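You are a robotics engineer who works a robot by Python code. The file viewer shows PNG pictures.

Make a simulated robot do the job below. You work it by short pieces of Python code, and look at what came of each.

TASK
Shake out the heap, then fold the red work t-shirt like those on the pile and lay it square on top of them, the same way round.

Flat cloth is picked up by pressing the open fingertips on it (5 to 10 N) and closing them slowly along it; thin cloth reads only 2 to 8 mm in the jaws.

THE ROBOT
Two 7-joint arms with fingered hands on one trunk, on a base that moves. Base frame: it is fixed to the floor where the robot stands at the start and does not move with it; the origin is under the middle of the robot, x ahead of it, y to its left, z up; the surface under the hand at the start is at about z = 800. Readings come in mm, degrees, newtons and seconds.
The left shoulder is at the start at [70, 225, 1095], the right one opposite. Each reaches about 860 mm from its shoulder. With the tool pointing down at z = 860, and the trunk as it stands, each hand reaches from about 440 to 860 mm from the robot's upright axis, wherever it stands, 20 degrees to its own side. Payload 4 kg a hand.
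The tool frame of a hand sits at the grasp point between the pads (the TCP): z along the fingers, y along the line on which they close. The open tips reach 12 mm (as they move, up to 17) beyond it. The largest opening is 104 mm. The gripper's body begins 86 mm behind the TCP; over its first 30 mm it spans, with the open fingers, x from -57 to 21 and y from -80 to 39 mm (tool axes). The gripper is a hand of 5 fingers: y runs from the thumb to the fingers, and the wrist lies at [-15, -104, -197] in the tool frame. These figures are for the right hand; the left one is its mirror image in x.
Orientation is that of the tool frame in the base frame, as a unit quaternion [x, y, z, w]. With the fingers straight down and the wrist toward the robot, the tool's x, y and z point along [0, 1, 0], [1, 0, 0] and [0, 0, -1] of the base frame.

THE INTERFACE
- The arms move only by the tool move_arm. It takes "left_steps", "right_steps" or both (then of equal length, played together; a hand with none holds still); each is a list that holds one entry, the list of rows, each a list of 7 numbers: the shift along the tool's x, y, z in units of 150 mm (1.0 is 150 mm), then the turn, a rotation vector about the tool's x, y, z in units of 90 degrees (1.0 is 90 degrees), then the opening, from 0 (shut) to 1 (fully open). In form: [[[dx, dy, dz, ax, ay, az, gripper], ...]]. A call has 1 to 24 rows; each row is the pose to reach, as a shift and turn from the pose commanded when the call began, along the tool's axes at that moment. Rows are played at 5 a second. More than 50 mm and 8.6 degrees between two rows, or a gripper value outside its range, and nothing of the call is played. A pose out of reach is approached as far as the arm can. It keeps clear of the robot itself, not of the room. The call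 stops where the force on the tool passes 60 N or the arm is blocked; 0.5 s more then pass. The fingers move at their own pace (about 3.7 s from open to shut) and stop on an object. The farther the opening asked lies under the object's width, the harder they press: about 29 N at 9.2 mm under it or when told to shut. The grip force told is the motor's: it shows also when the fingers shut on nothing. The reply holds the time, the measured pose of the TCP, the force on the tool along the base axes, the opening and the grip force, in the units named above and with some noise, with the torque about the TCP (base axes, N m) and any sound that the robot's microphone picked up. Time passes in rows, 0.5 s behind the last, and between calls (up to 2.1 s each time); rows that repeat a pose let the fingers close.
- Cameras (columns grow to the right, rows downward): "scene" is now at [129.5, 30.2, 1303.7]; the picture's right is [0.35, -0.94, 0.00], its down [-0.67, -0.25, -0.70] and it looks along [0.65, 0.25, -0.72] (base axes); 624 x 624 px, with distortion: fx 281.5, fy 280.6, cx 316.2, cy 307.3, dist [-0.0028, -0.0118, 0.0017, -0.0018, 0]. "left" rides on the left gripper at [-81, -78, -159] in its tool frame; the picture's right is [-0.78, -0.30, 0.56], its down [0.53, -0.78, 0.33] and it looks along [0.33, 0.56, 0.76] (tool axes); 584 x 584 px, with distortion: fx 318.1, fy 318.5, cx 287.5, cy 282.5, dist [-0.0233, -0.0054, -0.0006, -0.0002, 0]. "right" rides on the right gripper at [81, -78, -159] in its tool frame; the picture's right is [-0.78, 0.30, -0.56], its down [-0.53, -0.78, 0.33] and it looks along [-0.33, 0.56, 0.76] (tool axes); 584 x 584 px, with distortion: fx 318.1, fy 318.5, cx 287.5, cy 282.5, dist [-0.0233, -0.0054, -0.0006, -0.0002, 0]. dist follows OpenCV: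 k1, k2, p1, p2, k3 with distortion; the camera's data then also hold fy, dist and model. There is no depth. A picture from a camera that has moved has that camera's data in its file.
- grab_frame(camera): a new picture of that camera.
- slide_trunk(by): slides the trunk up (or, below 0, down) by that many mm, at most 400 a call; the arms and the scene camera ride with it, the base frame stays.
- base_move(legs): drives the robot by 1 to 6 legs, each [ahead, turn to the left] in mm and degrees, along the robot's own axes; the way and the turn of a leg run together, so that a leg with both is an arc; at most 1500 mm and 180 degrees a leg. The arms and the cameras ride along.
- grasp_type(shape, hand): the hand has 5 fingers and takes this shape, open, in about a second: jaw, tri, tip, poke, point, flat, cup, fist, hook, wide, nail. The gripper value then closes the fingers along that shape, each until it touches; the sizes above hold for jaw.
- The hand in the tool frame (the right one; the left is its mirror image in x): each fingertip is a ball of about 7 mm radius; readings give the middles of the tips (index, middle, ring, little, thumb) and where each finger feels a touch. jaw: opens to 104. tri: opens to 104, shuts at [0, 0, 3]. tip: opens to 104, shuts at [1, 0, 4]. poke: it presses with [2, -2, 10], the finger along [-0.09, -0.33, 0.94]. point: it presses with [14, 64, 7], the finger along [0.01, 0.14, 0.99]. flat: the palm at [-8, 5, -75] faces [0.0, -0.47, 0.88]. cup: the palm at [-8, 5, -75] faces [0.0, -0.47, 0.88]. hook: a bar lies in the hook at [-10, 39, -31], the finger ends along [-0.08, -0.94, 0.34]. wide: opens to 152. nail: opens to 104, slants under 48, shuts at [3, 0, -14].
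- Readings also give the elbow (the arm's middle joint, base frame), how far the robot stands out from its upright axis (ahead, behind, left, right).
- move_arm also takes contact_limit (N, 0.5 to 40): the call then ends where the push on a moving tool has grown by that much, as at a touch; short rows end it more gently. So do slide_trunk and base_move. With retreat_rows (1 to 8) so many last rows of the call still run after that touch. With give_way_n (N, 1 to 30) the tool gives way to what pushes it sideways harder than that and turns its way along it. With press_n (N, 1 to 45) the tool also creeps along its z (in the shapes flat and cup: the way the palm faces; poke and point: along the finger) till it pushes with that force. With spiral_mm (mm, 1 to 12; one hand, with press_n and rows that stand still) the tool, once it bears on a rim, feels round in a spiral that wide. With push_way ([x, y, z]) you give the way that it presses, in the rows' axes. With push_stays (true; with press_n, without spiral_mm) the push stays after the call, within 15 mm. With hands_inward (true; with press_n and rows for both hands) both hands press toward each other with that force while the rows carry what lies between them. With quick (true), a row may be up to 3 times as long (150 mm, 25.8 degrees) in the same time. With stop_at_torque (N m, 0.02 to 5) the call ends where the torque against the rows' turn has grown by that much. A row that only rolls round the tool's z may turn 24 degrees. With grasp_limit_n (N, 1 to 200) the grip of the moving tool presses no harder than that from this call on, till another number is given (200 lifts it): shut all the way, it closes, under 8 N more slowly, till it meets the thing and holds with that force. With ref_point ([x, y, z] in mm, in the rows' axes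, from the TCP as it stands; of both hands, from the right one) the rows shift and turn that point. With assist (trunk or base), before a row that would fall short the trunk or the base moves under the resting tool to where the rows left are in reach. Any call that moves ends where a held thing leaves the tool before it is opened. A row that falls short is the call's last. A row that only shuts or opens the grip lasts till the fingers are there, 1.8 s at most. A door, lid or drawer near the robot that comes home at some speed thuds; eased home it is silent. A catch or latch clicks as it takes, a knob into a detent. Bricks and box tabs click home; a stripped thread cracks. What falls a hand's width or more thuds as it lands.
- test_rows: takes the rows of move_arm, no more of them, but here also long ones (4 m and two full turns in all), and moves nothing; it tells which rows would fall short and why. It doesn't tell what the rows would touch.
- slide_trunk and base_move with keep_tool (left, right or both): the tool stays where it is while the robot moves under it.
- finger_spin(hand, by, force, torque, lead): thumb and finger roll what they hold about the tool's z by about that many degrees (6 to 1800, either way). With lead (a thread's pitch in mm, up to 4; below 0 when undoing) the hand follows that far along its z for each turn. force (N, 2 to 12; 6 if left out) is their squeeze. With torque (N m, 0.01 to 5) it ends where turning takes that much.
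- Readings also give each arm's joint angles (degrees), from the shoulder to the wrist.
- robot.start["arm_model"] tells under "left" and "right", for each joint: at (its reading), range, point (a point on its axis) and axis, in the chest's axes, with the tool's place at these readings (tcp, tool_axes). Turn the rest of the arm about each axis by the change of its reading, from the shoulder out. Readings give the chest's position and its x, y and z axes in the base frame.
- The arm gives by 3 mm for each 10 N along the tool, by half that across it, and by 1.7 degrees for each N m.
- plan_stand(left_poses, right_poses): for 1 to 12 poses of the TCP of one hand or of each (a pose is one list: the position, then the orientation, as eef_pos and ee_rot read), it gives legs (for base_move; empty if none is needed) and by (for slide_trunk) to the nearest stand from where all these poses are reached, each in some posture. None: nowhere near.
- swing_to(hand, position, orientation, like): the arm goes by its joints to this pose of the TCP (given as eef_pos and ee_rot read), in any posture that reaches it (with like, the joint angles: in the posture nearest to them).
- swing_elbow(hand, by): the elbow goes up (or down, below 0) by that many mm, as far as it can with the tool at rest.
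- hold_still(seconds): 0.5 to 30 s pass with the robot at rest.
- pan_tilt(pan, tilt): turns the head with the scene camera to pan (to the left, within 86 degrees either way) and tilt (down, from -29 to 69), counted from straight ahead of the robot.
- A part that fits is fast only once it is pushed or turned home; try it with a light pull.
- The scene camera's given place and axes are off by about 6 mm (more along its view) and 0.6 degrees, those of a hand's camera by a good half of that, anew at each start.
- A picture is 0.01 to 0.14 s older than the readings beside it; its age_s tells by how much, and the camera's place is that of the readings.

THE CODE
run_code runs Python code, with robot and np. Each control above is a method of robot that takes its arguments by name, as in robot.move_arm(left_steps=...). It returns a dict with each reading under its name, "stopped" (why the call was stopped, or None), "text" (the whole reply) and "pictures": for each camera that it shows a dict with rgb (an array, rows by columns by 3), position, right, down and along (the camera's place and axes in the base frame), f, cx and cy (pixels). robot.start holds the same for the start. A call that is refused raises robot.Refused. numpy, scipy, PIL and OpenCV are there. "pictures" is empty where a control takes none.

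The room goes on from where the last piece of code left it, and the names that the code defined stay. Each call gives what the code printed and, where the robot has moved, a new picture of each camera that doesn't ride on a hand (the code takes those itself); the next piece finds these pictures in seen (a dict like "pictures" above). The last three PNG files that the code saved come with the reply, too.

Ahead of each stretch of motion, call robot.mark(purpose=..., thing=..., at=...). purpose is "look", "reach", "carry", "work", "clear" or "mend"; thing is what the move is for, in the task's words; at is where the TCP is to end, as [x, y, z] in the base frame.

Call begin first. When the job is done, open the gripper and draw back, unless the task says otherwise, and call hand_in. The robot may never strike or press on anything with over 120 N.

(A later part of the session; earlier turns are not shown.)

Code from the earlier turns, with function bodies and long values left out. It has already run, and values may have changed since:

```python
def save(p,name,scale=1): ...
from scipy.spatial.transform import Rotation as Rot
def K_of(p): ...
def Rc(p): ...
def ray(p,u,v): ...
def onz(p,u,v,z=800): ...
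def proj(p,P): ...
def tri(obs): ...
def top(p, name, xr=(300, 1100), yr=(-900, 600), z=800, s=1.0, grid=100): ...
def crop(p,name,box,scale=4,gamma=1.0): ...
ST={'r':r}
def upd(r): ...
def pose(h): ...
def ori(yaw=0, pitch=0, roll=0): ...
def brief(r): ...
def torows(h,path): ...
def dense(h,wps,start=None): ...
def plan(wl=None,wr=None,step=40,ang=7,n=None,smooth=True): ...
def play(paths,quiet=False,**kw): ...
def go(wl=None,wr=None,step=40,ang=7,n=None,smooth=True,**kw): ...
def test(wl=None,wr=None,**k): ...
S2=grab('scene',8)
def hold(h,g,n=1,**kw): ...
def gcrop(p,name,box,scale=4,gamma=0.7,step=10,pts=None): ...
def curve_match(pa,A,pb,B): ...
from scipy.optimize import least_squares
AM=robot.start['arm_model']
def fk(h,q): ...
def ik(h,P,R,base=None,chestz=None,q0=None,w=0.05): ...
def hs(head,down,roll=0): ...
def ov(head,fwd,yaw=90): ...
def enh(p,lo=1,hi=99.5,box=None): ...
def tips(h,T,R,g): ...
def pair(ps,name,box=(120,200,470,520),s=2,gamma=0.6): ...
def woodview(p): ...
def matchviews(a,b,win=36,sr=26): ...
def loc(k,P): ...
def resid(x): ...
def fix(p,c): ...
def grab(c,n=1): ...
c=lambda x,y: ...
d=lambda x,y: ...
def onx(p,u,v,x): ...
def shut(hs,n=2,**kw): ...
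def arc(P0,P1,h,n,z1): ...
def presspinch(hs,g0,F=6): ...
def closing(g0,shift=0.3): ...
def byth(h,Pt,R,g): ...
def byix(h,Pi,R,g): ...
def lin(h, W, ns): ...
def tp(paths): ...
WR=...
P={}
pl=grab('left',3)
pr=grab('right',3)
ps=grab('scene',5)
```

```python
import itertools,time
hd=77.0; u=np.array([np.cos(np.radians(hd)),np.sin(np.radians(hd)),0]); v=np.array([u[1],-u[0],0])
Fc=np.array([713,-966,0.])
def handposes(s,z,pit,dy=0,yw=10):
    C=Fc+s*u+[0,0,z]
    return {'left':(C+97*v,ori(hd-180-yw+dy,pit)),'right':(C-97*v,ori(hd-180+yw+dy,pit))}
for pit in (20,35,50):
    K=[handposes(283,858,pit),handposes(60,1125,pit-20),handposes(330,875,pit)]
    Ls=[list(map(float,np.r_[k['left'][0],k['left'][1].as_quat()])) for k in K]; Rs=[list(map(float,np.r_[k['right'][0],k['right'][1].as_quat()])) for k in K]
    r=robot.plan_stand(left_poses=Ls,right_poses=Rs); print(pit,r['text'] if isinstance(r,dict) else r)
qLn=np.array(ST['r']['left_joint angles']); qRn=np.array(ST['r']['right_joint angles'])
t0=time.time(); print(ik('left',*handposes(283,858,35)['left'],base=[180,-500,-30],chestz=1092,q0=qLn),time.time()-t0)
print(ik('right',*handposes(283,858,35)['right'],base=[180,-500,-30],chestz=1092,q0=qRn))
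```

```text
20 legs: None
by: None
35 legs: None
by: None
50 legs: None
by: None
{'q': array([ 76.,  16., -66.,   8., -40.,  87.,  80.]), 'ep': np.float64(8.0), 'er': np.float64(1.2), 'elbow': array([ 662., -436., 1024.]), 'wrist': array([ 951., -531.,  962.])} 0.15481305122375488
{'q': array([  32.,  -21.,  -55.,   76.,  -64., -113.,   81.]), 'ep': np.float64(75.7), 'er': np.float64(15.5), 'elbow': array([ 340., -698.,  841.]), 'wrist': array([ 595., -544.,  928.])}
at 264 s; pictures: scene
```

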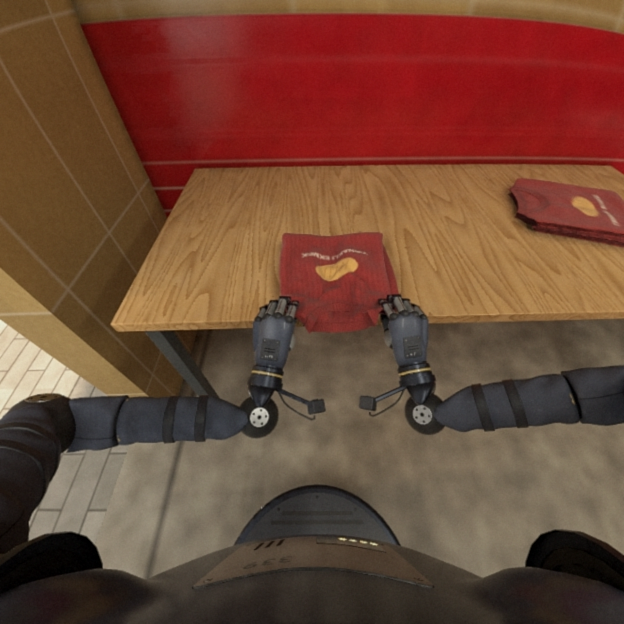

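```python
def rodr(a,t):
    K=np.array([[0,-a[2],a[1]],[a[2],0,-a[0]],[-a[1],a[0],0]]); return np.eye(3)+np.sin(t)*K+(1-np.cos(t))*K@K
AX={h:(np.array(AM[h]['axis'])/np.linalg.norm(AM[h]['axis'],axis=1)[:,None],np.array(AM[h]['point']),np.array(AM[h]['at']),np.array(AM[h]['tcp']),np.array(AM[h]['tool_axes']).T) for h in('left','right')}
def fk2(h,q):
    A,Pn,at,tcp,TA=AX[h];Rm=np.eye(3);t=np.zeros(3);pts=[];ax=[]
    for i in range(7):
        pts.append(Rm@Pn[i]+t);ax.append(Rm@A[i])
        Ri=rodr(A[i],np.radians(q[i]-at[i])); t=t+Rm@(Pn[i]-Ri@Pn[i]);Rm=Rm@Ri
    return Rm@tcp+t,Rm@TA,np.array(pts),np.array(ax)
def perr(h,q,b,P,Rm_):
    c,s=np.cos(np.radians(b[2])),np.sin(np.radians(b[2]));Rb=np.array([[c,-s,0],[s,c,0],[0,0,1]])
    p,Rm,_,_=fk2(h,q); p=Rb@p+[b[0],b[1],b[3]]; Rm=Rb@Rm
    E=Rm@Rm_.T
    return np.r_[p-P,300*0.5*np.array([E[2,1]-E[1,2],E[0,2]-E[2,0],E[1,0]-E[0,1]]),100*(3-np.trace(E))]
RG=np.array(AM['left']['range'])
def search(keys,xmax,b0,ql,qr,m=5,zr=(1080,1400),elb=15):
    n=len(keys); lo=RG[:,0]+m; hi=RG[:,1]-m; lo=lo.copy(); lo[3]=elb
    L=np.r_[[-300,-1100,-110,zr[0]],np.tile(lo,2*n)];H=np.r_[[xmax,0,40,zr[1]],np.tile(hi,2*n)]
    x0=np.clip(np.r_[b0,np.tile(np.r_[ql,qr],n)],L+.1,H-.1)
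    KM=[{h:(k[h][0],k[h][1].as_matrix()) for h in k} for k in keys]
    def f(x):
        o=[]
        for i,k in enumerate(KM):
            o.append(perr('left',x[4+14*i:11+14*i],x[:4],*k['left']));o.append(perr('right',x[11+14*i:18+14*i],x[:4],*k['right']))
        return np.concatenate(o)
    s=least_squares(f,x0,bounds=(L,H),max_nfev=40,x_scale=np.r_[5,5,1,5,np.ones(14*n)])
    return s.x,np.linalg.norm(s.fun)
t0=time.time()
for pit in (0,20,40):
  for dy in (0,15):
    for xmax in (170,230):
        x,e=search([handposes(283,858,pit,dy)],xmax,[160,-450,-45,1100],[80,20,-70,30,-40,80,80],[70,-10,-60,60,-30,-100,80])
        print(pit,dy,xmax,'err',round(e,1),x[:4].round(),x[4:11].round(),x[11:].round())
print(time.time()-t0)
```

```text
0 0 170 err 9.3 [ 170. -488.  -31. 1080.] [ 87.  12. -87.  15. -57.  81.  98.] [  93.  -18.  -99.   60.   72. -110.  136.]
0 0 230 err 1.1 [ 228. -291.  -51. 1107.] [ 84.  20. -81.  20. -64.  71. 111.] [  72.  -18.  -73.   56.   26. -109.  102.]
0 15 170 err 0.1 [ 169. -402.  -39. 1140.] [ 81.  15. -83.  16. -63.  65. 113.] [  62.  -18.  -66.   60.   12. -110.   96.]
0 15 230 err 0.0 [ 230. -279.  -51. 1192.] [ 76.  20. -82.  26. -69.  54. 126.] [ 61. -11. -73.  62.  17. -96.  91.]
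20 0 170 err 35.7 [ 170. -412.  -33. 1080.] [ 82.  13. -78.  15. -45.  74.  92.] [  97.  -18. -114.   62.   69. -110.  134.]
20 0 230 err 0.3 [ 230. -270.  -50. 1085.] [  84.   19. -102.   15.  -20.   67.   95.] [  84.  -18.  -97.   58.   37. -110.  114.]
20 15 170 err 0.0 [ 169. -348.  -41. 1100.] [ 79.  20. -78.  21. -47.  58. 104.] [  74.  -16.  -86.   62.   17. -110.  104.]
20 15 230 err 0.0 [ 203. -266.  -45. 1080.] [ 82.  14. -76.  15. -50.  56. 109.] [  59.  -12.  -61.   70.  -13. -108.   80.]
40 0 170 err 67.3 [ 170. -281.  -43. 1080.] [ 77.  18. -80.  15. -19.  66.  82.] [  80.  -18. -103.   52.   21. -110.  113.]
40 0 230 err 24.4 [ 230. -232.  -50. 1080.] [ 73.  19. -55.  15. -43.  66.  86.] [  58.  -18.  -70.   58.  -30. -110.   89.]
40 15 170 err 2.0 [ 170. -306.  -43. 1080.] [ 75.  19. -69.  15. -29.  59.  86.] [  66.  -18.  -85.   59.  -12. -110.   96.]
40 15 230 err 0.1 [ 186. -326.  -39. 1080.] [ 73.  19. -67.  24. -33.  55.  89.] [  48.  -16.  -63.   70.  -45. -110.   79.]
3.6625006198883057
at 264 s; pictures: none, as the robot has not moved
```

```python
import os,glob
pics={}
def scan(n,o,d=0):
    if isinstance(o,dict):
        if 'rgb' in o and 'position' in o: pics[n]=o
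        elif d<3:
            for k,vv in o.items(): scan(f'{n}[{k}]',vv,d+1)
    elif isinstance(o,(list,tuple)) and d<3 and len(o)<50:
        for i,vv in enumerate(o): scan(f'{n}[{i}]',vv,d+1)
for n,o in list(globals().items()):
    if n not in('pics','__builtins__'): scan(n,o)
scan('start',robot.start)
for n,p in pics.items(): print(n,np.round(p['position']),np.round(p['along'],2))
print(glob.glob('*.png'))
print([k for k in robot.start]); print(AM['left']['point'],AM['left']['axis'],AM['left']['tcp'],AM['left']['tool_axes'])
```

```text
seen[scene] [ -58.    0. 1295.] [ 0.64  0.   -0.77]
p [ 150. -102.  897.] [ 0.98 -0.13 -0.13]
S0 [ 133.   29. 1308.] [ 0.64  0.25 -0.72]
L0 [ 421.  305. 1265.] [ 0.56  0.33 -0.76]
S1 [ 123.  -54. 1314.] [ 0.6  -0.42 -0.68]
S2 [ 123.  -54. 1314.] [ 0.6  -0.42 -0.68]
L2 [ 417.  229. 1130.] [ 0.56  0.33 -0.76]
R2 [ 453.   93. 1078.] [ 0.55 -0.33 -0.76]
a[0][0] [128.  11. 893.] [ 0.98  0.14 -0.13]
a[1][0] [ 127. -106.  894.] [ 0.98 -0.13 -0.13]
L3 [ 412.  171. 1569.] [ 0.77 -0.52 -0.38]
S3 [ 140.   17. 1563.] [ 0.72  0.16 -0.68]
R3 [ 393. -169. 1381.] [ 0.74 -0.33 -0.59]
S4 [ 140.   17. 1564.] [ 0.72  0.16 -0.68]
L4 [ 502.  -29. 1610.] [ 0.67  0.53 -0.52]
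R5 [ 311. -197. 1263.] [ 0.7   0.69 -0.16]
S5 [ 140.   17. 1560.] [ 0.72  0.16 -0.68]
R6 [ 480. -283. 1577.] [ 0.31  0.83 -0.46]
L6 [ 406.   79. 1578.] [ 0.91  0.17 -0.38]
S6 [ 140.   17. 1564.] [ 0.72  0.16 -0.68]
L7 [619.  38. 943.] [ 0.85  0.26 -0.46]
R7 [ 604. -245.  919.] [ 0.71  0.55 -0.44]
pl [143.   3. 804.] [0.94 0.17 0.3 ]
pr [147. -92. 802.] [ 0.94 -0.18  0.3 ]
S8 [ 140.   16. 1365.] [ 0.72  0.16 -0.68]
L8 [ 520.  196. 1124.] [ 0.69  0.33 -0.65]
R8 [ 517. -180. 1129.] [ 0.75 -0.16 -0.65]
L9 [ 605.   59. 1050.] [ 0.04  0.65 -0.76]
R9 [ 638. -125. 1032.] [ 0.86  0.11 -0.5 ]
L10 [593.  70. 975.] [ 0.05  0.64 -0.76]
R10 [675. -59. 975.] [ 0.78 -0.2  -0.59]
L11 [595.  70. 974.] [ 0.05  0.65 -0.76]
R11 [674. -58. 975.] [ 0.78 -0.2  -0.59]
L12 [ 529.  240. 1091.] [ 0.74  0.34 -0.59]
L13 [ 583.  121. 1069.] [ 0.62  0.33 -0.71]
S13 [ 140.   17. 1364.] [ 0.72  0.16 -0.68]
views[S0][1] [ 130.   30. 1304.] [ 0.65  0.25 -0.72]
views[S1][1] [ 122.  -50. 1309.] [ 0.61 -0.42 -0.67]
views[S2][1] [ 122.  -50. 1310.] [ 0.61 -0.42 -0.67]
views[S4][1] [ 136.   18. 1559.] [ 0.73  0.16 -0.67]
views[S8][1] [ 137.   18. 1360.] [ 0.73  0.16 -0.67]
views[S13][1] [ 136.   18. 1359.] [ 0.73  0.16 -0.67]
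views[L0][1] [ 416.  304. 1267.] [ 0.55  0.33 -0.76]
views[L2][1] [ 412.  228. 1132.] [ 0.55  0.33 -0.76]
views[L8][1] [ 515.  195. 1125.] [ 0.68  0.33 -0.65]
views[L9][1] [ 603.   55. 1052.] [ 0.04  0.65 -0.76]
views[L12][1] [ 524.  238. 1091.] [ 0.73  0.34 -0.59]
views[L13][1] [ 578.  120. 1070.] [ 0.62  0.33 -0.71]
views[L4][1] [ 497.  -32. 1610.] [ 0.67  0.53 -0.52]
views[R0][1] [ 510.   65. 1247.] [ 0.55 -0.33 -0.76]
views[R2][1] [ 452.   93. 1078.] [ 0.55 -0.33 -0.76]
views[R8][1] [ 517. -180. 1130.] [ 0.75 -0.16 -0.65]
views[R9][1] [ 637. -125. 1033.] [ 0.86  0.11 -0.5 ]
L14 [575.  98. 968.] [ 0.66  0.3  -0.69]
L15 [575.  97. 966.] [ 0.66  0.3  -0.69]
S16 [ 140.   17. 1605.] [ 0.72  0.16 -0.68]
L16 [ 411.  101. 1572.] [ 0.88  0.33 -0.35]
R16 [ 410. -119. 1571.] [ 0.88 -0.34 -0.35]
S17 [ 140.   17. 1605.] [ 0.72  0.16 -0.68]
L17 [ 411.  103. 1602.] [ 0.88  0.33 -0.35]
R17 [ 410. -122. 1602.] [ 0.88 -0.33 -0.35]
L18 [ 404.  108. 1384.] [ 0.83  0.34 -0.45]
R18 [ 402. -123. 1368.] [ 0.83 -0.33 -0.45]
S18 [ 2.580e+02 -1.000e+00  1.367e+03] [ 0.63  0.01 -0.77]
L19 [ 690.   51. 1261.] [ 0.22  0.78 -0.59]
R19 [ 552. -123. 1227.] [ 0.83 -0.33 -0.45]
L20 [743.  46. 945.] [ 0.85  0.33 -0.41]
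R20 [ 705. -154. 1088.] [ 0.85 -0.33 -0.42]
S20 [ 2.580e+02 -1.000e+00  1.366e+03] [ 0.63  0.01 -0.77]
L21 [809.  91. 924.] [ 0.86  0.34 -0.38]
R21 [ 781. -138.  928.] [ 0.86 -0.34 -0.38]
S21 [ 2.590e+02 -1.000e+00  1.368e+03] [ 0.63  0.   -0.77]
L22 [ 665.  324. 1117.] [ 0.82  0.12 -0.55]
R22 [ 660. -342. 1117.] [ 0.82 -0.12 -0.55]
S22 [ 2.590e+02 -1.000e+00  1.367e+03] [ 0.63  0.01 -0.77]
R23 [825. -53. 990.] [ 0.7  -0.33 -0.63]
L23 [689. 352. 989.] [ 0.62 -0.53 -0.59]
Ra [819. -67. 973.] [ 0.58 -0.22 -0.78]
Rb [865.  -8. 887.] [ 0.92 -0.33 -0.19]
S24 [ 2.580e+02 -1.000e+00  1.296e+03] [ 0.63  0.01 -0.77]
R25 [822. -26. 991.] [ 0.8  -0.33 -0.49]
S25 [ 2.580e+02 -1.000e+00  1.297e+03] [ 0.63  0.01 -0.77]
L25 [689. 351. 989.] [ 0.62 -0.53 -0.59]
La [823.  -5. 972.] [ 0.58  0.21 -0.79]
S26 [ 2.830e+02 -1.000e+00  1.297e+03] [ 0.63  0.01 -0.77]
R26 [ 626. -160. 1075.] [ 0.75  0.11 -0.65]
L26 [714. 351. 989.] [ 0.62 -0.53 -0.59]
Sa [ 2.800e+02 -1.000e+00  1.298e+03] [ 0.64  0.   -0.77]
S27 [ 2.830e+02 -1.000e+00  1.296e+03] [ 0.63  0.01 -0.77]
R27 [ 586. -407. 1100.] [ 0.4   0.56 -0.73]
L27 [ 539.  214. 1114.] [ 0.51 -0.41 -0.76]
R28 [ 726. -405.  994.] [ 0.53  0.58 -0.62]
L28 [ 332. -202. 1002.] [ 0.35 -0.54 -0.76]
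S29 [ 2.830e+02 -1.000e+00  1.298e+03] [ 0.63  0.01 -0.77]
R29 [ 600. -230. 1112.] [ 0.78 -0.2  -0.59]
L29 [ 597.  181. 1112.] [ 0.78  0.2  -0.59]
L30 [ 820.    2. 1009.] [ 0.64  0.23 -0.74]
R30 [ 821.  -76. 1018.] [ 0.64 -0.22 -0.74]
S30 [ 2.830e+02 -1.000e+00  1.297e+03] [ 0.63  0.01 -0.77]
Sx [ 2.830e+02 -1.000e+00  1.297e+03] [ 0.63  0.01 -0.77]
L31 [ 825.   -7. 1009.] [ 0.57  0.22 -0.79]
R31 [ 818.  -62. 1014.] [ 0.57 -0.22 -0.79]
S31 [ 2.830e+02 -1.000e+00  1.298e+03] [ 0.63  0.01 -0.77]
ps [ -55.   -2. 1299.] [ 0.63  0.01 -0.77]
psA [ -55.   -2. 1299.] [ 0.63  0.01 -0.77]
start[pictures][scene] [ 130.   30. 1304.] [ 0.65  0.25 -0.72]
start[pictures][right] [ 510.   65. 1247.] [ 0.55 -0.33 -0.76]
start[pictures][left] [ 416.  304. 1267.] [ 0.55  0.33 -0.76]
['t.png', 'a.png', 'top.png', 'c.png', 's.png', 'h.png', 'scene.png', 'left.png', 'b.png', 'right.png']
['stopped', 'text', 't', 'left_eef_pos', 'left_ee_rot', 'left_force', 'left_ft_torque', 'left_opening', 'left_grasp_force', 'left_shape', 'left_fingertips', 'left_joint angles', 'left_elbow', 'right_eef_pos', 'right_ee_rot', 'right_force', 'right_ft_torque', 'right_opening', 'right_grasp_force', 'right_shape', 'right_fingertips', 'right_joint angles', 'right_elbow', 'trunk travel left (down, up)', 'robot x, y, heading', 'stands out', 'chest position', 'chest axes', 'head pan, tilt', 'pictures', 'arm_model']
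[[69.8, 154.8, 0.1], [69.8, 224.8, 0.1], [102.3, 318.4, -0.4], [192.3, 531.7, 11.4], [262.2, 501.0, 77.8], [389.6, 399.7, 211.7], [422.7, 399.7, 167.8]] [[0.0, -1.0, -0.0002], [0.0172, -0.0002, 0.9999], [-0.3278, -0.9447, 0.0055], [0.619, -0.2191, -0.7542], [-0.6042, 0.4807, -0.6355], [-0.3882, -0.8741, -0.2921], [-0.6016, 0.0003, 0.7988]] [494.0, 384.6, 14.5] [[-0.0002, 1.0, -0.0005], [1.0, 0.0002, -0.0003], [-0.0003, -0.0005, -1.0]]
at 264 s; pictures: none, as the robot has not moved
```

```python
def probe(h,W,n=24):
    path=[]
    p0,R0=pose(h); K=[(p0,R0,0)]+W
    rows=torows(h,W)
    t=robot.test_rows(**{h+'_steps':[rows]}); return t['text']
bx,by=-189,0
for z in (800,):
  for az in (0,):
    d=np.array([np.cos(np.radians(az)),np.sin(np.radians(az)),0])
    W=[([260,120,850],ori(-40,60),0),([180,120,z],ori(-100,40),0),([120,60,z],ori(-140,30),0)]
    W+=[(np.array([bx,by,z])+d*r,ori(-150,30),0) for r in range(280,40,-15)]
    print(az,z,probe('left',W)[:1500])
```

```text
0 800 left hand would fall short: row 2, 3, 4, 5, 6, 7, 8, 9, 10, 11, 12, 13, 14, 15, 16, 17, 18, 19 (row 2: joint 3, 7 at its end (1 is at the shoulder); short by 58.0 mm and 39.0 degrees; the last pose is in reach with the trunk moved by 50.0 mm; with assist the robot looks for a place from which the rows are in reach)
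left fingertips at the last pose, as now bent (base frame): [[-147.0, -1.0, 803.0], [-138.0, -14.0, 803.0], [-123.0, -25.0, 803.0], [-113.0, -35.0, 814.0], [-131.0, 6.0, 796.0]]
at 264 s; pictures: scene
```

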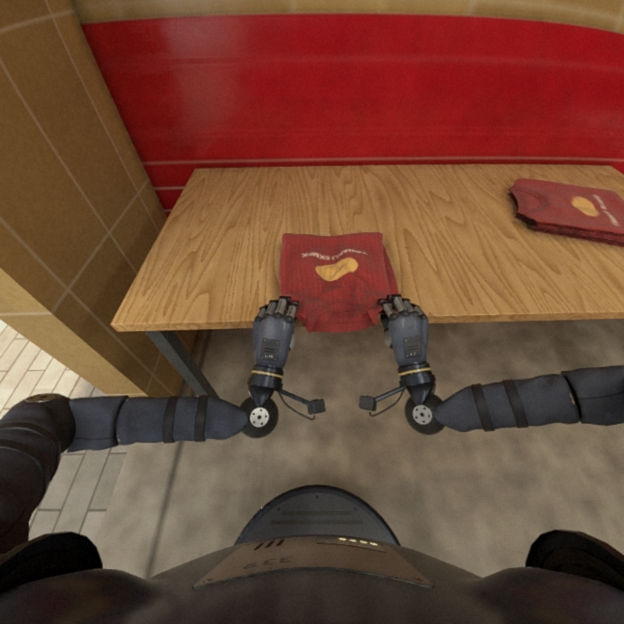

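```python
def fkb(h,q,b=None):
    if b is None: b=list(ST['r']['robot x, y, heading'])+[ST['r']['chest position'][2]]
    Rb=Rot.from_euler('z',b[2],degrees=True); p,Rm,pts,_=fk2(h,q)
    o=np.array([b[0],b[1],b[3]]); return Rb.apply(p)+o,Rb*Rot.from_matrix(Rm),Rb.apply(pts)+o
def ikpos(h,P,zdir,q0):
    def f(q):
        p,R,_=fkb(h,q); return np.r_[p-P,60*(R.apply([0,0,1])-zdir),0.1*(q-q0)]
    s=least_squares(f,np.clip(q0,RG[:,0]+9,RG[:,1]-9),bounds=(RG[:,0]+8,RG[:,1]-8)); return s.x
def probe2(az,z,rs):
    d=np.array([np.cos(np.radians(az)),np.sin(np.radians(az)),0]); c=np.array([bx,by,z])
    q=qLn.copy(); zd=-d+np.array([0,-0.6,-0.2]); zd/=np.linalg.norm(zd)
    q1=ikpos('left',c+d*rs[0],zd,np.array([20,40,-90,100,0,0,60.]))
    W=[fkb('left',q+(q1-q)*t)[:2]+(0,) for t in np.linspace(0,1,7)[1:]]
    q=q1
    for r in rs[1:]:
        q=ikpos('left',c+d*r,zd,q); p,R,_=fkb('left',q); W.append((p,R,0))
    t=robot.test_rows(left_steps=[torows('left',W)])['text']
    print(az,z,'q',q.round(),'last',(W[-1][0]-c).round(),'|',t.split('\n')[0][:330])
    import re
    m=re.search(r'short: row (\d+)',t)
    if m: 
        k=int(m.group(1)); print('   first short at r=',np.linalg.norm((W[k-1][0]-c)[:2]).round(), (W[k-1][0]-c).round())
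rs=list(range(260,0,-15))
for z in (790,850,920):
    for az in (0,45,80):
        probe2(az,z,rs)
```

```text
0 790 q [  30.   44. -111.  117.  -17.   45.   79.] last [ 5.  0. -0.] | every row is in reach
45 790 q [ -3.  59. -96. 124.  11.  35.  47.] last [4. 4. 0.] | every row is in reach
80 790 q [  -9.   57. -113.  130.   71.   49.    9.] last [ 1.  5. -0.] | every row is in reach
0 850 q [  33.   44. -108.  126.  -21.   47.   77.] last [ 5.  0. -0.] | every row is in reach
45 850 q [  1.  62. -97. 132.   3.  35.  43.] last [4. 4. 0.] | every row is in reach
80 850 q [  -6.   58. -117.  133.   51.   51.   -0.] last [ 1.  5. -0.] | every row is in reach
0 920 q [  37.   41. -103.  134.  -23.   48.   76.] last [5. 0. 0.] | left hand would fall short: row 13, 14, 15, 16, 17, 18, 19, 20, 21, 22, 23 (row 13: the arm would meet the robot's body; short by 4.0 mm and 0.0 degrees; the last pose is in reach with the trunk moved by 100.0 mm; with assist the robot looks for a place from which the rows are in reach)
   first short at r= 155.0 [155.  -0.  -0.]
45 920 q [ 16.  51. -93. 136. -26.  52.  37.] last [ 4.  3. -1.] | left hand would fall short: row 10, 11, 12, 13, 14, 15, 16, 17, 18, 19, 20, 21, 22, 23 (row 10: the arm would meet the robot's body; short by 17.0 mm and 0.0 degrees; the last pose is in reach with the trunk moved by 100.0 mm; with assist the robot looks for a place from which the rows are in reach)
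   first short at r= 200.0 [141. 141.   0.]
80 920 q [   5.   59. -114.  136.   16.   49.   -8.] last [ 0.  5. -1.] | left hand would fall short: row 13, 14, 15, 16, 17, 18, 19, 20, 21, 22, 23 (row 13: the arm would meet the robot's body; short by 11.0 mm and 7.0 degrees; the last pose is in reach with the trunk moved by 100.0 mm; with assist the robot looks for a place from which the rows are in reach)
   first short at r= 155.0 [ 27. 153.  -0.]
at 264 s; pictures: scene
```

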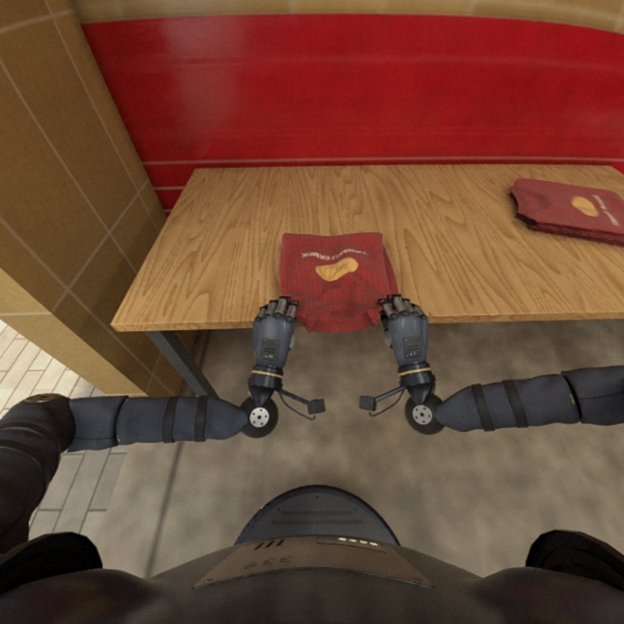

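```python
import re
def probe3(A,B,zd,n=17):
    c=np.array([bx,by,0]); zd=np.array(zd,float); zd/=np.linalg.norm(zd)
    Ps=[c+np.array(A)+(np.array(B)-np.array(A))*t for t in np.linspace(0,1,n)]
    q=qLn.copy(); q1=ikpos('left',Ps[0],zd,np.array([0,55,-100,120,0,40,45.]))
    W=[fkb('left',q+(q1-q)*t)[:2]+(0,) for t in np.linspace(0,1,7)[1:]]
    q=q1
    for Pn in Ps[1:]:
        q=ikpos('left',Pn,zd,q); p,R,_=fkb('left',q); W.append((p,R,0))
    t=robot.test_rows(left_steps=[torows('left',W)])['text']
    m=re.search(r'short: row (\d+)',t); w=re.search(r'\((row[^;]*;[^;]*)',t)
    print(A,B,'last',(W[-1][0]-c).round(),'z',W[-1][1].apply([0,0,1]).round(1),'|', 'free' if not m else ((W[int(m.group(1))-1][0]-c).round(),w.group(1)))
for z in (790,700):
    probe3([60,0,z],[-180,0,z],[-1,-0.6,-0.2])
    for x in (0,-50,-100,-150,-200):
        probe3([x,220,z],[x,-20,z],[-0.3,-1,-0.3])
```

```text
[60, 0, 790] [-180, 0, 790] last [-180.    0.  790.] z [-0.8 -0.5 -0.2] | (array([-45.,   0., 790.]), "row 13: the arm would meet the robot's body; short by 4.0 mm and 0.0 degrees")
[0, 220, 790] [0, -20, 790] last [  0. -20. 790.] z [-0.3 -0.9 -0.3] | free
[-50, 220, 790] [-50, -20, 790] last [-50. -20. 790.] z [-0.3 -0.9 -0.3] | (array([-50.,  85., 790.]), "row 15: the arm would meet the robot's body; short by 5.0 mm and 1.0 degrees")
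[-100, 220, 790] [-100, -20, 790] last [-100.  -20.  790.] z [-0.3 -0.9 -0.3] | (array([-100.,   85.,  790.]), "row 15: the arm would meet the robot's body; short by 15.0 mm and 2.0 degrees")
[-150, 220, 790] [-150, -20, 790] last [-150.  -20.  790.] z [-0.3 -0.9 -0.3] | (array([-150.,   85.,  790.]), "row 15: the arm would meet the robot's body; short by 15.0 mm and 2.0 degrees")
[-200, 220, 790] [-200, -20, 790] last [-200.  -20.  790.] z [-0.3 -0.9 -0.3] | (array([-200.,   70.,  790.]), "row 16: the arm would meet the robot's body; short by 18.0 mm and 2.0 degrees")
[60, 0, 700] [-180, 0, 700] last [-180.    0.  700.] z [-0.8 -0.5 -0.2] | (array([-45.,   0., 700.]), "row 13: the arm would meet the robot's body; short by 5.0 mm and 0.0 degrees")
[0, 220, 700] [0, -20, 700] last [  0. -20. 700.] z [-0.3 -0.9 -0.3] | free
[-50, 220, 700] [-50, -20, 700] last [-50. -20. 700.] z [-0.3 -0.9 -0.3] | (array([-50.,  85., 700.]), "row 15: the arm would meet the robot's body; short by 6.0 mm and 1.0 degrees")
[-100, 220, 700] [-100, -20, 700] last [-100.  -20.  700.] z [-0.3 -0.9 -0.3] | (array([-100.,   85.,  700.]), "row 15: the arm would meet the robot's body; short by 15.0 mm and 2.0 degrees")
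[-150, 220, 700] [-150, -20, 700] last [-150.  -20.  700.] z [-0.3 -0.9 -0.3] | (array([-150.,   85.,  700.]), "row 15: the arm would meet the robot's body; short by 15.0 mm and 2.0 degrees")
[-200, 220, 700] [-200, -20, 700] last [-200.  -20.  700.] z [-0.3 -0.9 -0.3] | (array([-200.,   70.,  700.]), "row 16: the arm would meet the robot's body; short by 15.0 mm and 1.0 degrees")
at 264 s; pictures: scene
```

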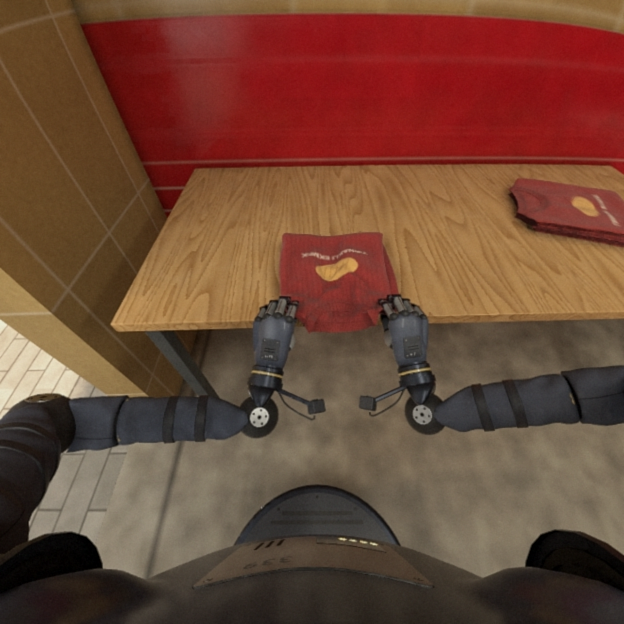

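```python
def search2(keys,xmax,b0,ql,qr,m=6,zr=(1092,1400),elb=18,wy=1.0,wr=1.5,wp=0.5):
    # keys: list of (s,z,pitch wanted, weight)
    n=len(keys); lo=RG[:,0]+m; hi=RG[:,1]-m; lo=lo.copy(); lo[3]=elb
    L=np.r_[[-300,-1100,-110,zr[0]],np.tile(lo,2*n)];H=np.r_[[xmax,0,40,zr[1]],np.tile(hi,2*n)]
    x0=np.clip(np.r_[b0,np.tile(np.r_[ql,qr],n)],L+.1,H-.1)
    K=[handposes(s,z,p) for s,z,p,w in keys]
    KM=[{h:(k[h][0],k[h][1].as_matrix()) for h in k} for k in K]
    def dev(h,q,b,P,Rw):
        c,s=np.cos(np.radians(b[2])),np.sin(np.radians(b[2]));Rb=np.array([[c,-s,0],[s,c,0],[0,0,1]])
        p,Rm,_,_=fk2(h,q); p=Rb@p+[b[0],b[1],b[3]]; E=Rw.T@Rb@Rm
        return p-P,np.degrees(Rot.from_matrix(E).as_rotvec())
    def f(x,show=False):
        o=[]
        for i,k in enumerate(KM):
            for j,h in enumerate(('left','right')):
                q=x[4+14*i+7*j:11+14*i+7*j]; e,a=dev(h,q,x[:4],*k[h]); w=keys[i][3]
                o.append(np.r_[e*3,a*np.array([wp,wr,wy])*w])
                if i: o.append(0.03*(q-x[4+14*(i-1)+7*j:11+14*(i-1)+7*j]))
                if show: print('   ',keys[i][:3],h,'e',np.linalg.norm(e).round(1),'dev(x,y,z)',a.round(),'q',q.round())
        return np.concatenate(o)
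    s=least_squares(f,x0,bounds=(L,H),max_nfev=60,x_scale=np.r_[5,5,1,5,np.ones(14*n)])
    print('xmax',xmax,'base',s.x[:4].round(),'cost',np.linalg.norm(s.fun).round(1)); f(s.x,True)
    return s.x
keys=[(10,1125,50,0.6),(165,1005,45,0.7),(283,868,40,1)]
for xmax in (230,270,295):
    x=search2(keys,xmax,[220,-400,-50,1100],[80,20,-70,30,-40,60,90],[65,-10,-65,60,0,-100,90])
```

```text
xmax 230 base [ 230. -366.  -47. 1167.] cost 23.6
    (10, 1125, 50) left e 0.5 dev(x,y,z) [ -8.  11. -16.] q [ 84.   4. -62.  18. -25.  35.  94.]
    (10, 1125, 50) right e 0.2 dev(x,y,z) [-2.  0. -1.] q [  68.    1.  -59.   79.  -38. -109.   66.]
    (165, 1005, 45) left e 0.2 dev(x,y,z) [-0.  0. -0.] q [ 75.  22. -64.  27. -31.  63.  90.]
    (165, 1005, 45) right e 0.5 dev(x,y,z) [17.  2. -4.] q [ 102.  -10. -111.   77.   55. -109.  122.]
    (283, 868, 40) left e 0.2 dev(x,y,z) [ 0.  0. -0.] q [ 63.  34. -71.  33. -22.  66.  77.]
    (283, 868, 40) right e 0.4 dev(x,y,z) [30.  5. -4.] q [  75.  -17.  -96.   67.   37. -109.  123.]
xmax 270 base [ 270. -332.  -52. 1212.] cost 18.2
    (10, 1125, 50) left e 0.4 dev(x,y,z) [ -4.   8. -11.] q [ 82.   6. -69.  18. -19.  37.  90.]
    (10, 1125, 50) right e 0.0 dev(x,y,z) [ 1. -0.  0.] q [  70.    4.  -69.   78.  -25. -109.   77.]
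    (165, 1005, 45) left e 0.1 dev(x,y,z) [-0. -0.  0.] q [ 68.  30. -64.  42. -29.  52.  89.]
    (165, 1005, 45) right e 0.2 dev(x,y,z) [14.  1. -3.] q [  96.  -10. -114.   79.   46. -109.  125.]
    (283, 868, 40) left e 0.1 dev(x,y,z) [ 1.  0. -0.] q [ 55.  40. -69.  45. -20.  55.  75.]
    (283, 868, 40) right e 0.4 dev(x,y,z) [24.  4. -4.] q [  67.  -17. -100.   68.   25. -109.  121.]
xmax 295 base [ 295. -297.  -57. 1228.] cost 15.7
    (10, 1125, 50) left e 0.3 dev(x,y,z) [ -3.   8. -10.] q [ 80.   8. -65.  18. -24.  36.  90.]
    (10, 1125, 50) right e 0.0 dev(x,y,z) [ 1. -0.  0.] q [  69.    3.  -69.   75.  -24. -102.   78.]
    (165, 1005, 45) left e 0.0 dev(x,y,z) [-1. -1.  1.] q [ 65.  33. -64.  45. -27.  48.  87.]
    (165, 1005, 45) right e 0.4 dev(x,y,z) [14.  2. -4.] q [  87.   -6. -106.   79.   30. -109.  115.]
    (283, 868, 40) left e 0.0 dev(x,y,z) [ 0. -0. -0.] q [ 52.  43. -68.  48. -16.  51.  72.]
    (283, 868, 40) right e 0.2 dev(x,y,z) [16.  4. -4.] q [  54.  -17.  -92.   66.   -1. -109.  109.]
at 264 s; pictures: none, as the robot has not moved
```

```python
keys=[(0,1130,55,0.5),(165,1005,42,0.6),(283,868,35,1),(335,880,35,0.6)]
x=search2(keys,272,[260,-330,-52,1200],[70,20,-65,30,-25,50,85],[70,-10,-90,70,10,-105,110],wy=0.6,wp=0.8,wr=1.0,m=8,elb=22)
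keys=[(0,1130,55,0.5),(165,1005,42,0.6),(283,868,35,1)]
x=search2(keys,272,[260,-330,-52,1200],[70,20,-65,30,-25,50,85],[70,-10,-90,70,10,-105,110],wy=0.6,wp=0.8,wr=1.0,m=8,elb=22)
```

```text
xmax 272 base [ 271. -298.  -52. 1225.] cost 19.2
    (0, 1130, 55) left e 0.3 dev(x,y,z) [ -2.  17. -26.] q [ 79.   2. -66.  22. -16.  13.  91.]
    (0, 1130, 55) right e 0.1 dev(x,y,z) [-0. -1.  1.] q [  78.    8.  -83.   72.  -16. -105.   89.]
    (165, 1005, 42) left e 0.0 dev(x,y,z) [-0.  0. -0.] q [ 71.  20. -62.  25. -35.  57.  88.]
    (165, 1005, 42) right e 0.4 dev(x,y,z) [  5.   6. -17.] q [  82.    2. -102.   87.   15. -107.  102.]
    (283, 868, 35) left e 0.0 dev(x,y,z) [-0. -0.  0.] q [ 58.  31. -66.  33. -30.  58.  78.]
    (283, 868, 35) right e 0.2 dev(x,y,z) [  3.   6. -10.] q [  48.  -15.  -86.   65.  -20. -107.  100.]
    (335, 880, 35) left e 0.1 dev(x,y,z) [-1. -2.  2.] q [ 56.  40. -65.  41. -28.  61.  78.]
    (335, 880, 35) right e 0.1 dev(x,y,z) [  6.  11. -17.] q [  50.  -15.  -90.   73.  -14. -107.  100.]
xmax 272 base [ 272. -310.  -53. 1220.] cost 14.6
    (0, 1130, 55) left e 0.2 dev(x,y,z) [ -1.  14. -21.] q [ 80.   4. -69.  22. -15.  21.  91.]
    (0, 1130, 55) right e 0.0 dev(x,y,z) [ 0. -0. -0.] q [  80.    9.  -87.   75.  -12. -107.   90.]
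    (165, 1005, 42) left e 0.0 dev(x,y,z) [-0. -0.  0.] q [ 70.  24. -64.  33. -34.  55.  90.]
    (165, 1005, 42) right e 0.1 dev(x,y,z) [ 4.  2. -8.] q [  95.   -9. -119.   80.   40. -107.  123.]
    (283, 868, 35) left e 0.0 dev(x,y,z) [-0. -0.  0.] q [ 57.  36. -66.  40. -29.  56.  80.]
    (283, 868, 35) right e 0.2 dev(x,y,z) [  3.   7. -11.] q [  46.  -15.  -84.   68.  -23. -107.   98.]
at 264 s; pictures: none, as the robot has not moved
```

```python
robot.mark(purpose='carry',thing='folded red work t-shirt',at=[330,-46,948])
r=upd(robot.slide_trunk(by=120)); brief(r)
pl=grab('left',3); pr=grab('right',3); ps=grab('scene',2)
pair([pl,pr],'h.png',(0,0,584,584),1)
gcrop(ps,'s.png',(240,210,440,400),4.5,step=10)
```

```text
t 265.8 stopped: None
left [327.0, 51.2, 947.7] z [ 0.94 -0.17 -0.3 ] y [ 0.3  -0.06  0.95] F [3.3, 0.8, -1.3] open 4.1 gf 29.3 elbow [64.0, 398.0, 1000.0] q [41.4, 34.8, -94.8, 109.6, -73.4, -79.1, 109.5]
right [332.3, -143.3, 947.9] z [ 0.94  0.16 -0.3 ] y [0.3  0.05 0.95] F [0.6, -1.0, 2.9] open 1.7 gf 28.9 elbow [84.0, -451.0, 1082.0] q [58.9, 46.6, -116.3, 113.1, -69.1, -88.4, 124.1]
base [-188.0, -2.2, 0.3] chest [-188.5, -0.4, 1213.1] out [540.0, 270.0, 460.0, 530.0]
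at 266 s; pictures: scene, h.png, s.png
```

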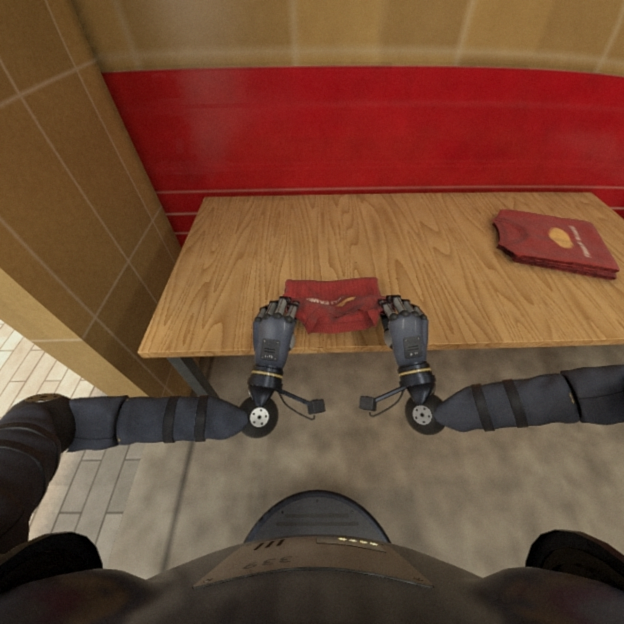

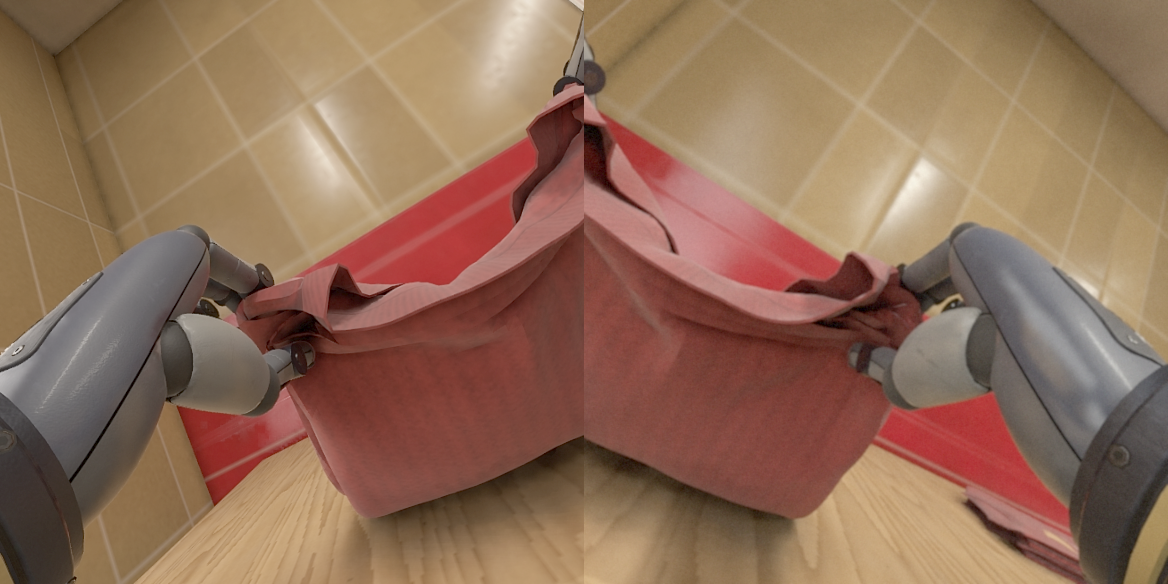

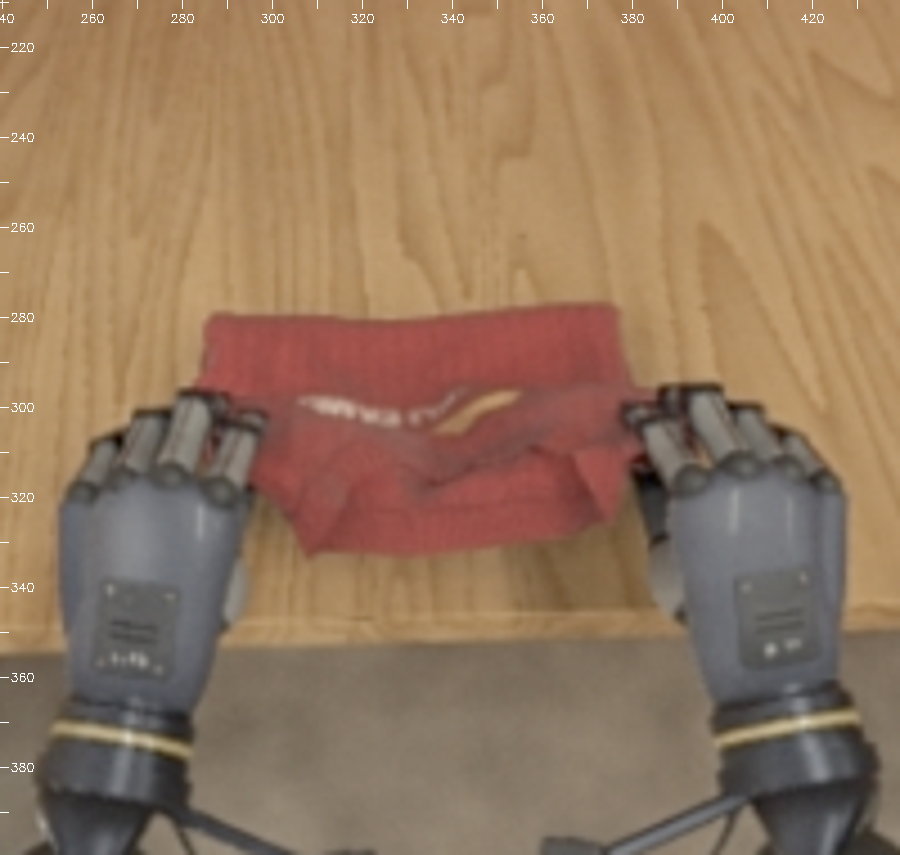

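```python
psB=grab('scene',5)
B=np.array([272,-325,-52.5]); b0=np.array(ST['r']['robot x, y, heading'])
def to_now(P,R):
    Rr=Rot.from_euler('z',b0[2]-B[2],degrees=True)
    return Rr.apply(np.array(P)-[B[0],B[1],0])+[b0[0],b0[1],0],Rr*R
k=handposes(75,1165,58)
kl=to_now(*k['left']); kr=to_now(*k['right']); print(kl[0],kr[0],kl[1].apply([0,0,1]))
Cend=(kl[0]+kr[0])/2; yend=hd-180-B[2]+b0[2]; print(Cend,yend)
def both(C,yaw,pit,yw=10,half=97.1,st=3):
    Rz=Rot.from_euler('z',yaw,degrees=True); C=np.array(C,float)
    return (C+Rz.apply([-st,half,0]),ori(yaw-yw,pit),0),(C+Rz.apply([st,-half,0]),ori(yaw+yw,pit),0)
Ws=[both([395,-46,1030],0,68),both([450,-46,1115],-4,63),both([500,-48,1158],-24,60),both(Cend,yend,58)]
wl=[w[0] for w in Ws]; wr=[w[1] for w in Ws]
t=test(wl,wr,step=22,ang=4.5)
```

```text
[ 615.71916144   81.23356634 1165.        ] [ 466.67215786  -42.94771536 1165.        ] [ 0.42145782 -0.73590684 -0.52991926]
[ 541.19565965   19.14292549 1165.        ] -50.2
20 rows; every row is in reach
left fingertips at the last pose, as now bent (base frame): [[612.0, 71.0, 1172.0], [627.0, 81.0, 1172.0], [639.0, 96.0, 1168.0], [646.0, 110.0, 1176.0], [609.0, 83.0, 1159.0]]
right fingertips at the last pose, as now bent (base frame): [[480.0, -47.0, 1172.0], [467.0, -59.0, 1171.0], [452.0, -67.0, 1167.0], [435.0, -71.0, 1175.0], [468.0, -41.0, 1157.0]]
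at 266 s; pictures: scene
```

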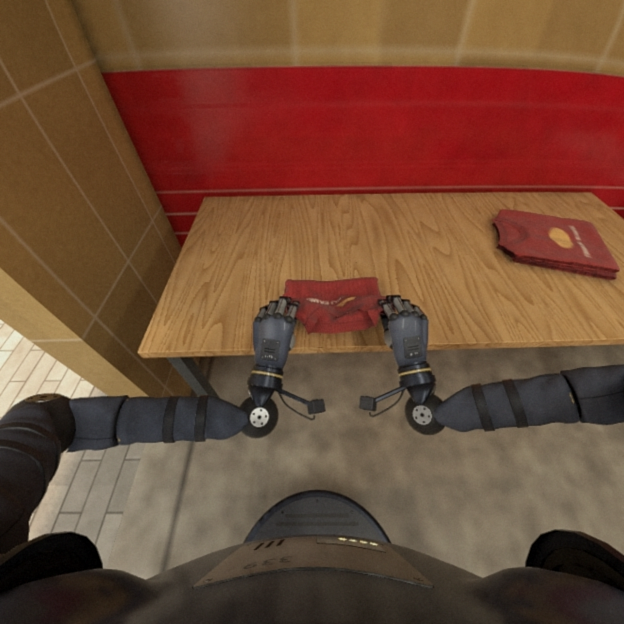

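```python
def hp(s,z,pl_,pr_,dyl=0,dyr=0,t=0,rl=0,rr=0,hd_=None,half=97.1):
    h_=hd if hd_ is None else hd_
    uu=np.array([np.cos(np.radians(h_)),np.sin(np.radians(h_)),0]); vv=np.array([uu[1],-uu[0],0])
    C=Fc+s*u+t*v+[0,0,z]
    return (C+half*vv+3*uu,ori(h_-190+dyl,pl_,rl),0),(C-half*vv-3*uu,ori(h_-170+dyr,pr_,rr),0)
def chain(lay):
    L=wl+[to_now(a[0],a[1])+(0,) for a,b in lay]; R=wr+[to_now(b[0],b[1])+(0,) for a,b in lay]
    t=robot.test_rows(left_steps=[torows('left',L)],right_steps=[torows('right',R)])['text']
    print([l[:260] for l in t.split('\n') if 'fingertips' not in l])
for B in (np.array([272,-325,-52.5]),np.array([275,-345,-52.5]),np.array([275,-300,-55])):
  k=handposes(75,1165,58); kl=to_now(*k['left']); kr=to_now(*k['right']); Cend=(kl[0]+kr[0])/2; yend=hd-180-B[2]+b0[2]
  Ws=[both([395,-46,1030],0,68),both([450,-46,1115],-4,63),both([500,-48,1158],-24,60),both(Cend,yend,58)]
  wl=[w[0] for w in Ws]; wr=[w[1] for w in Ws]
  print(B)
  for pe,dy in ((35,12),(25,8),(15,0)):
    lay=[hp(20,1140,62,60,12,0),hp(60,1100,58,52,6,2),hp(110,1055,50,(52+pe)/2,2,dy*.6),hp(165,1005,45,pe+4,0,dy),hp(205,960,42,pe+2,0,dy),hp(245,915,40,pe,0,dy),hp(283,868,40,pe,0,dy),hp(310,880,40,pe,0,dy+5)]
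    print(pe,dy,end=' '); chain(lay)
```

```text
[ 272.  -325.   -52.5]
35 12 ["right hand would fall short: row 11, 12 (row 11: the arm would meet the robot's body; short by 10.0 mm and 0.0 degrees; the last pose is in reach with the trunk moved by -200.0 mm; with assist the robot looks for a place from which the rows are in reach)"]
25 8 ['every row is in reach']
15 0 ['every row is in reach']
[ 275.  -345.   -52.5]
35 12 ["right hand would fall short: row 11, 12 (row 11: the arm would meet the robot's body; short by 37.0 mm and 0.0 degrees; no clear posture reaches the last pose from here; it does with the base -100.0 mm ahead and 0.0 to the left and the trunk moved by -300.0; i"]
25 8 ["right hand would fall short: row 11, 12 (row 11: the arm would meet the robot's body; short by 40.0 mm and 0.0 degrees; no clear posture reaches the last pose from here; it does with the base -100.0 mm ahead and 0.0 to the left and the trunk moved by -150.0; i"]
15 0 ["right hand would fall short: row 11, 12 (row 11: the arm would meet the robot's body; short by 5.0 mm and 0.0 degrees; the last pose is in reach with the trunk moved by -100.0 mm; with assist the robot looks for a place from which the rows are in reach)"]
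[ 275 -300  -55]
35 12 ['left hand would fall short: row 4, 5 (row 4: the arm is stretched; short by 5.0 mm and 1.0 degrees; another posture of the arm reaches the last pose; with assist the robot looks for a place from which the rows are in reach)']
25 8 ['left hand would fall short: row 4, 5 (row 4: the arm is stretched; short by 5.0 mm and 1.0 degrees; another posture of the arm reaches the last pose; with assist the robot looks for a place from which the rows are in reach)']
15 0 ['left hand would fall short: row 4, 5 (row 4: the arm is stretched; short by 5.0 mm and 1.0 degrees; another posture of the arm reaches the last pose; with assist the robot looks for a place from which the rows are in reach)']
at 266 s; pictures: scene
```

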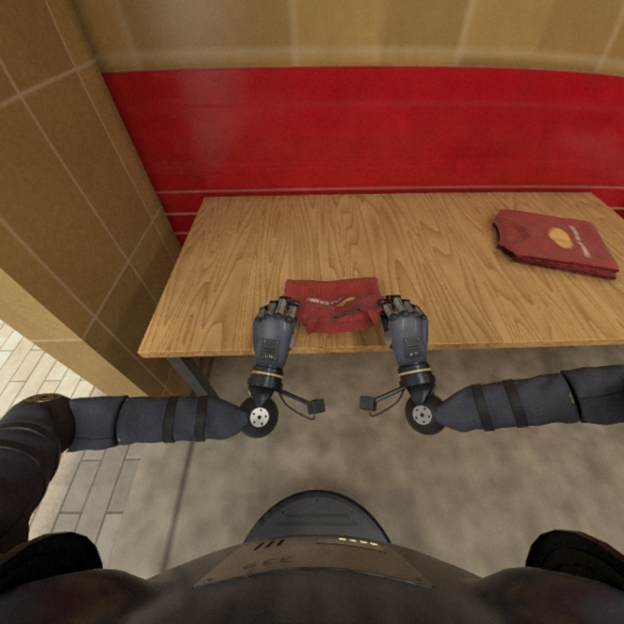

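```python
gcrop(psB,'a.png',(480,195,624,290),7,step=10,gamma=0.8)
top(psB,'t.png',(500,1000),(-1080,-550),z=834,s=1.8,grid=50)
top(S2,'b.png',(500,1000),(-1080,-550),z=834,s=1.8,grid=50)
```

```text
at 266 s; pictures: a.png, t.png, b.png
```

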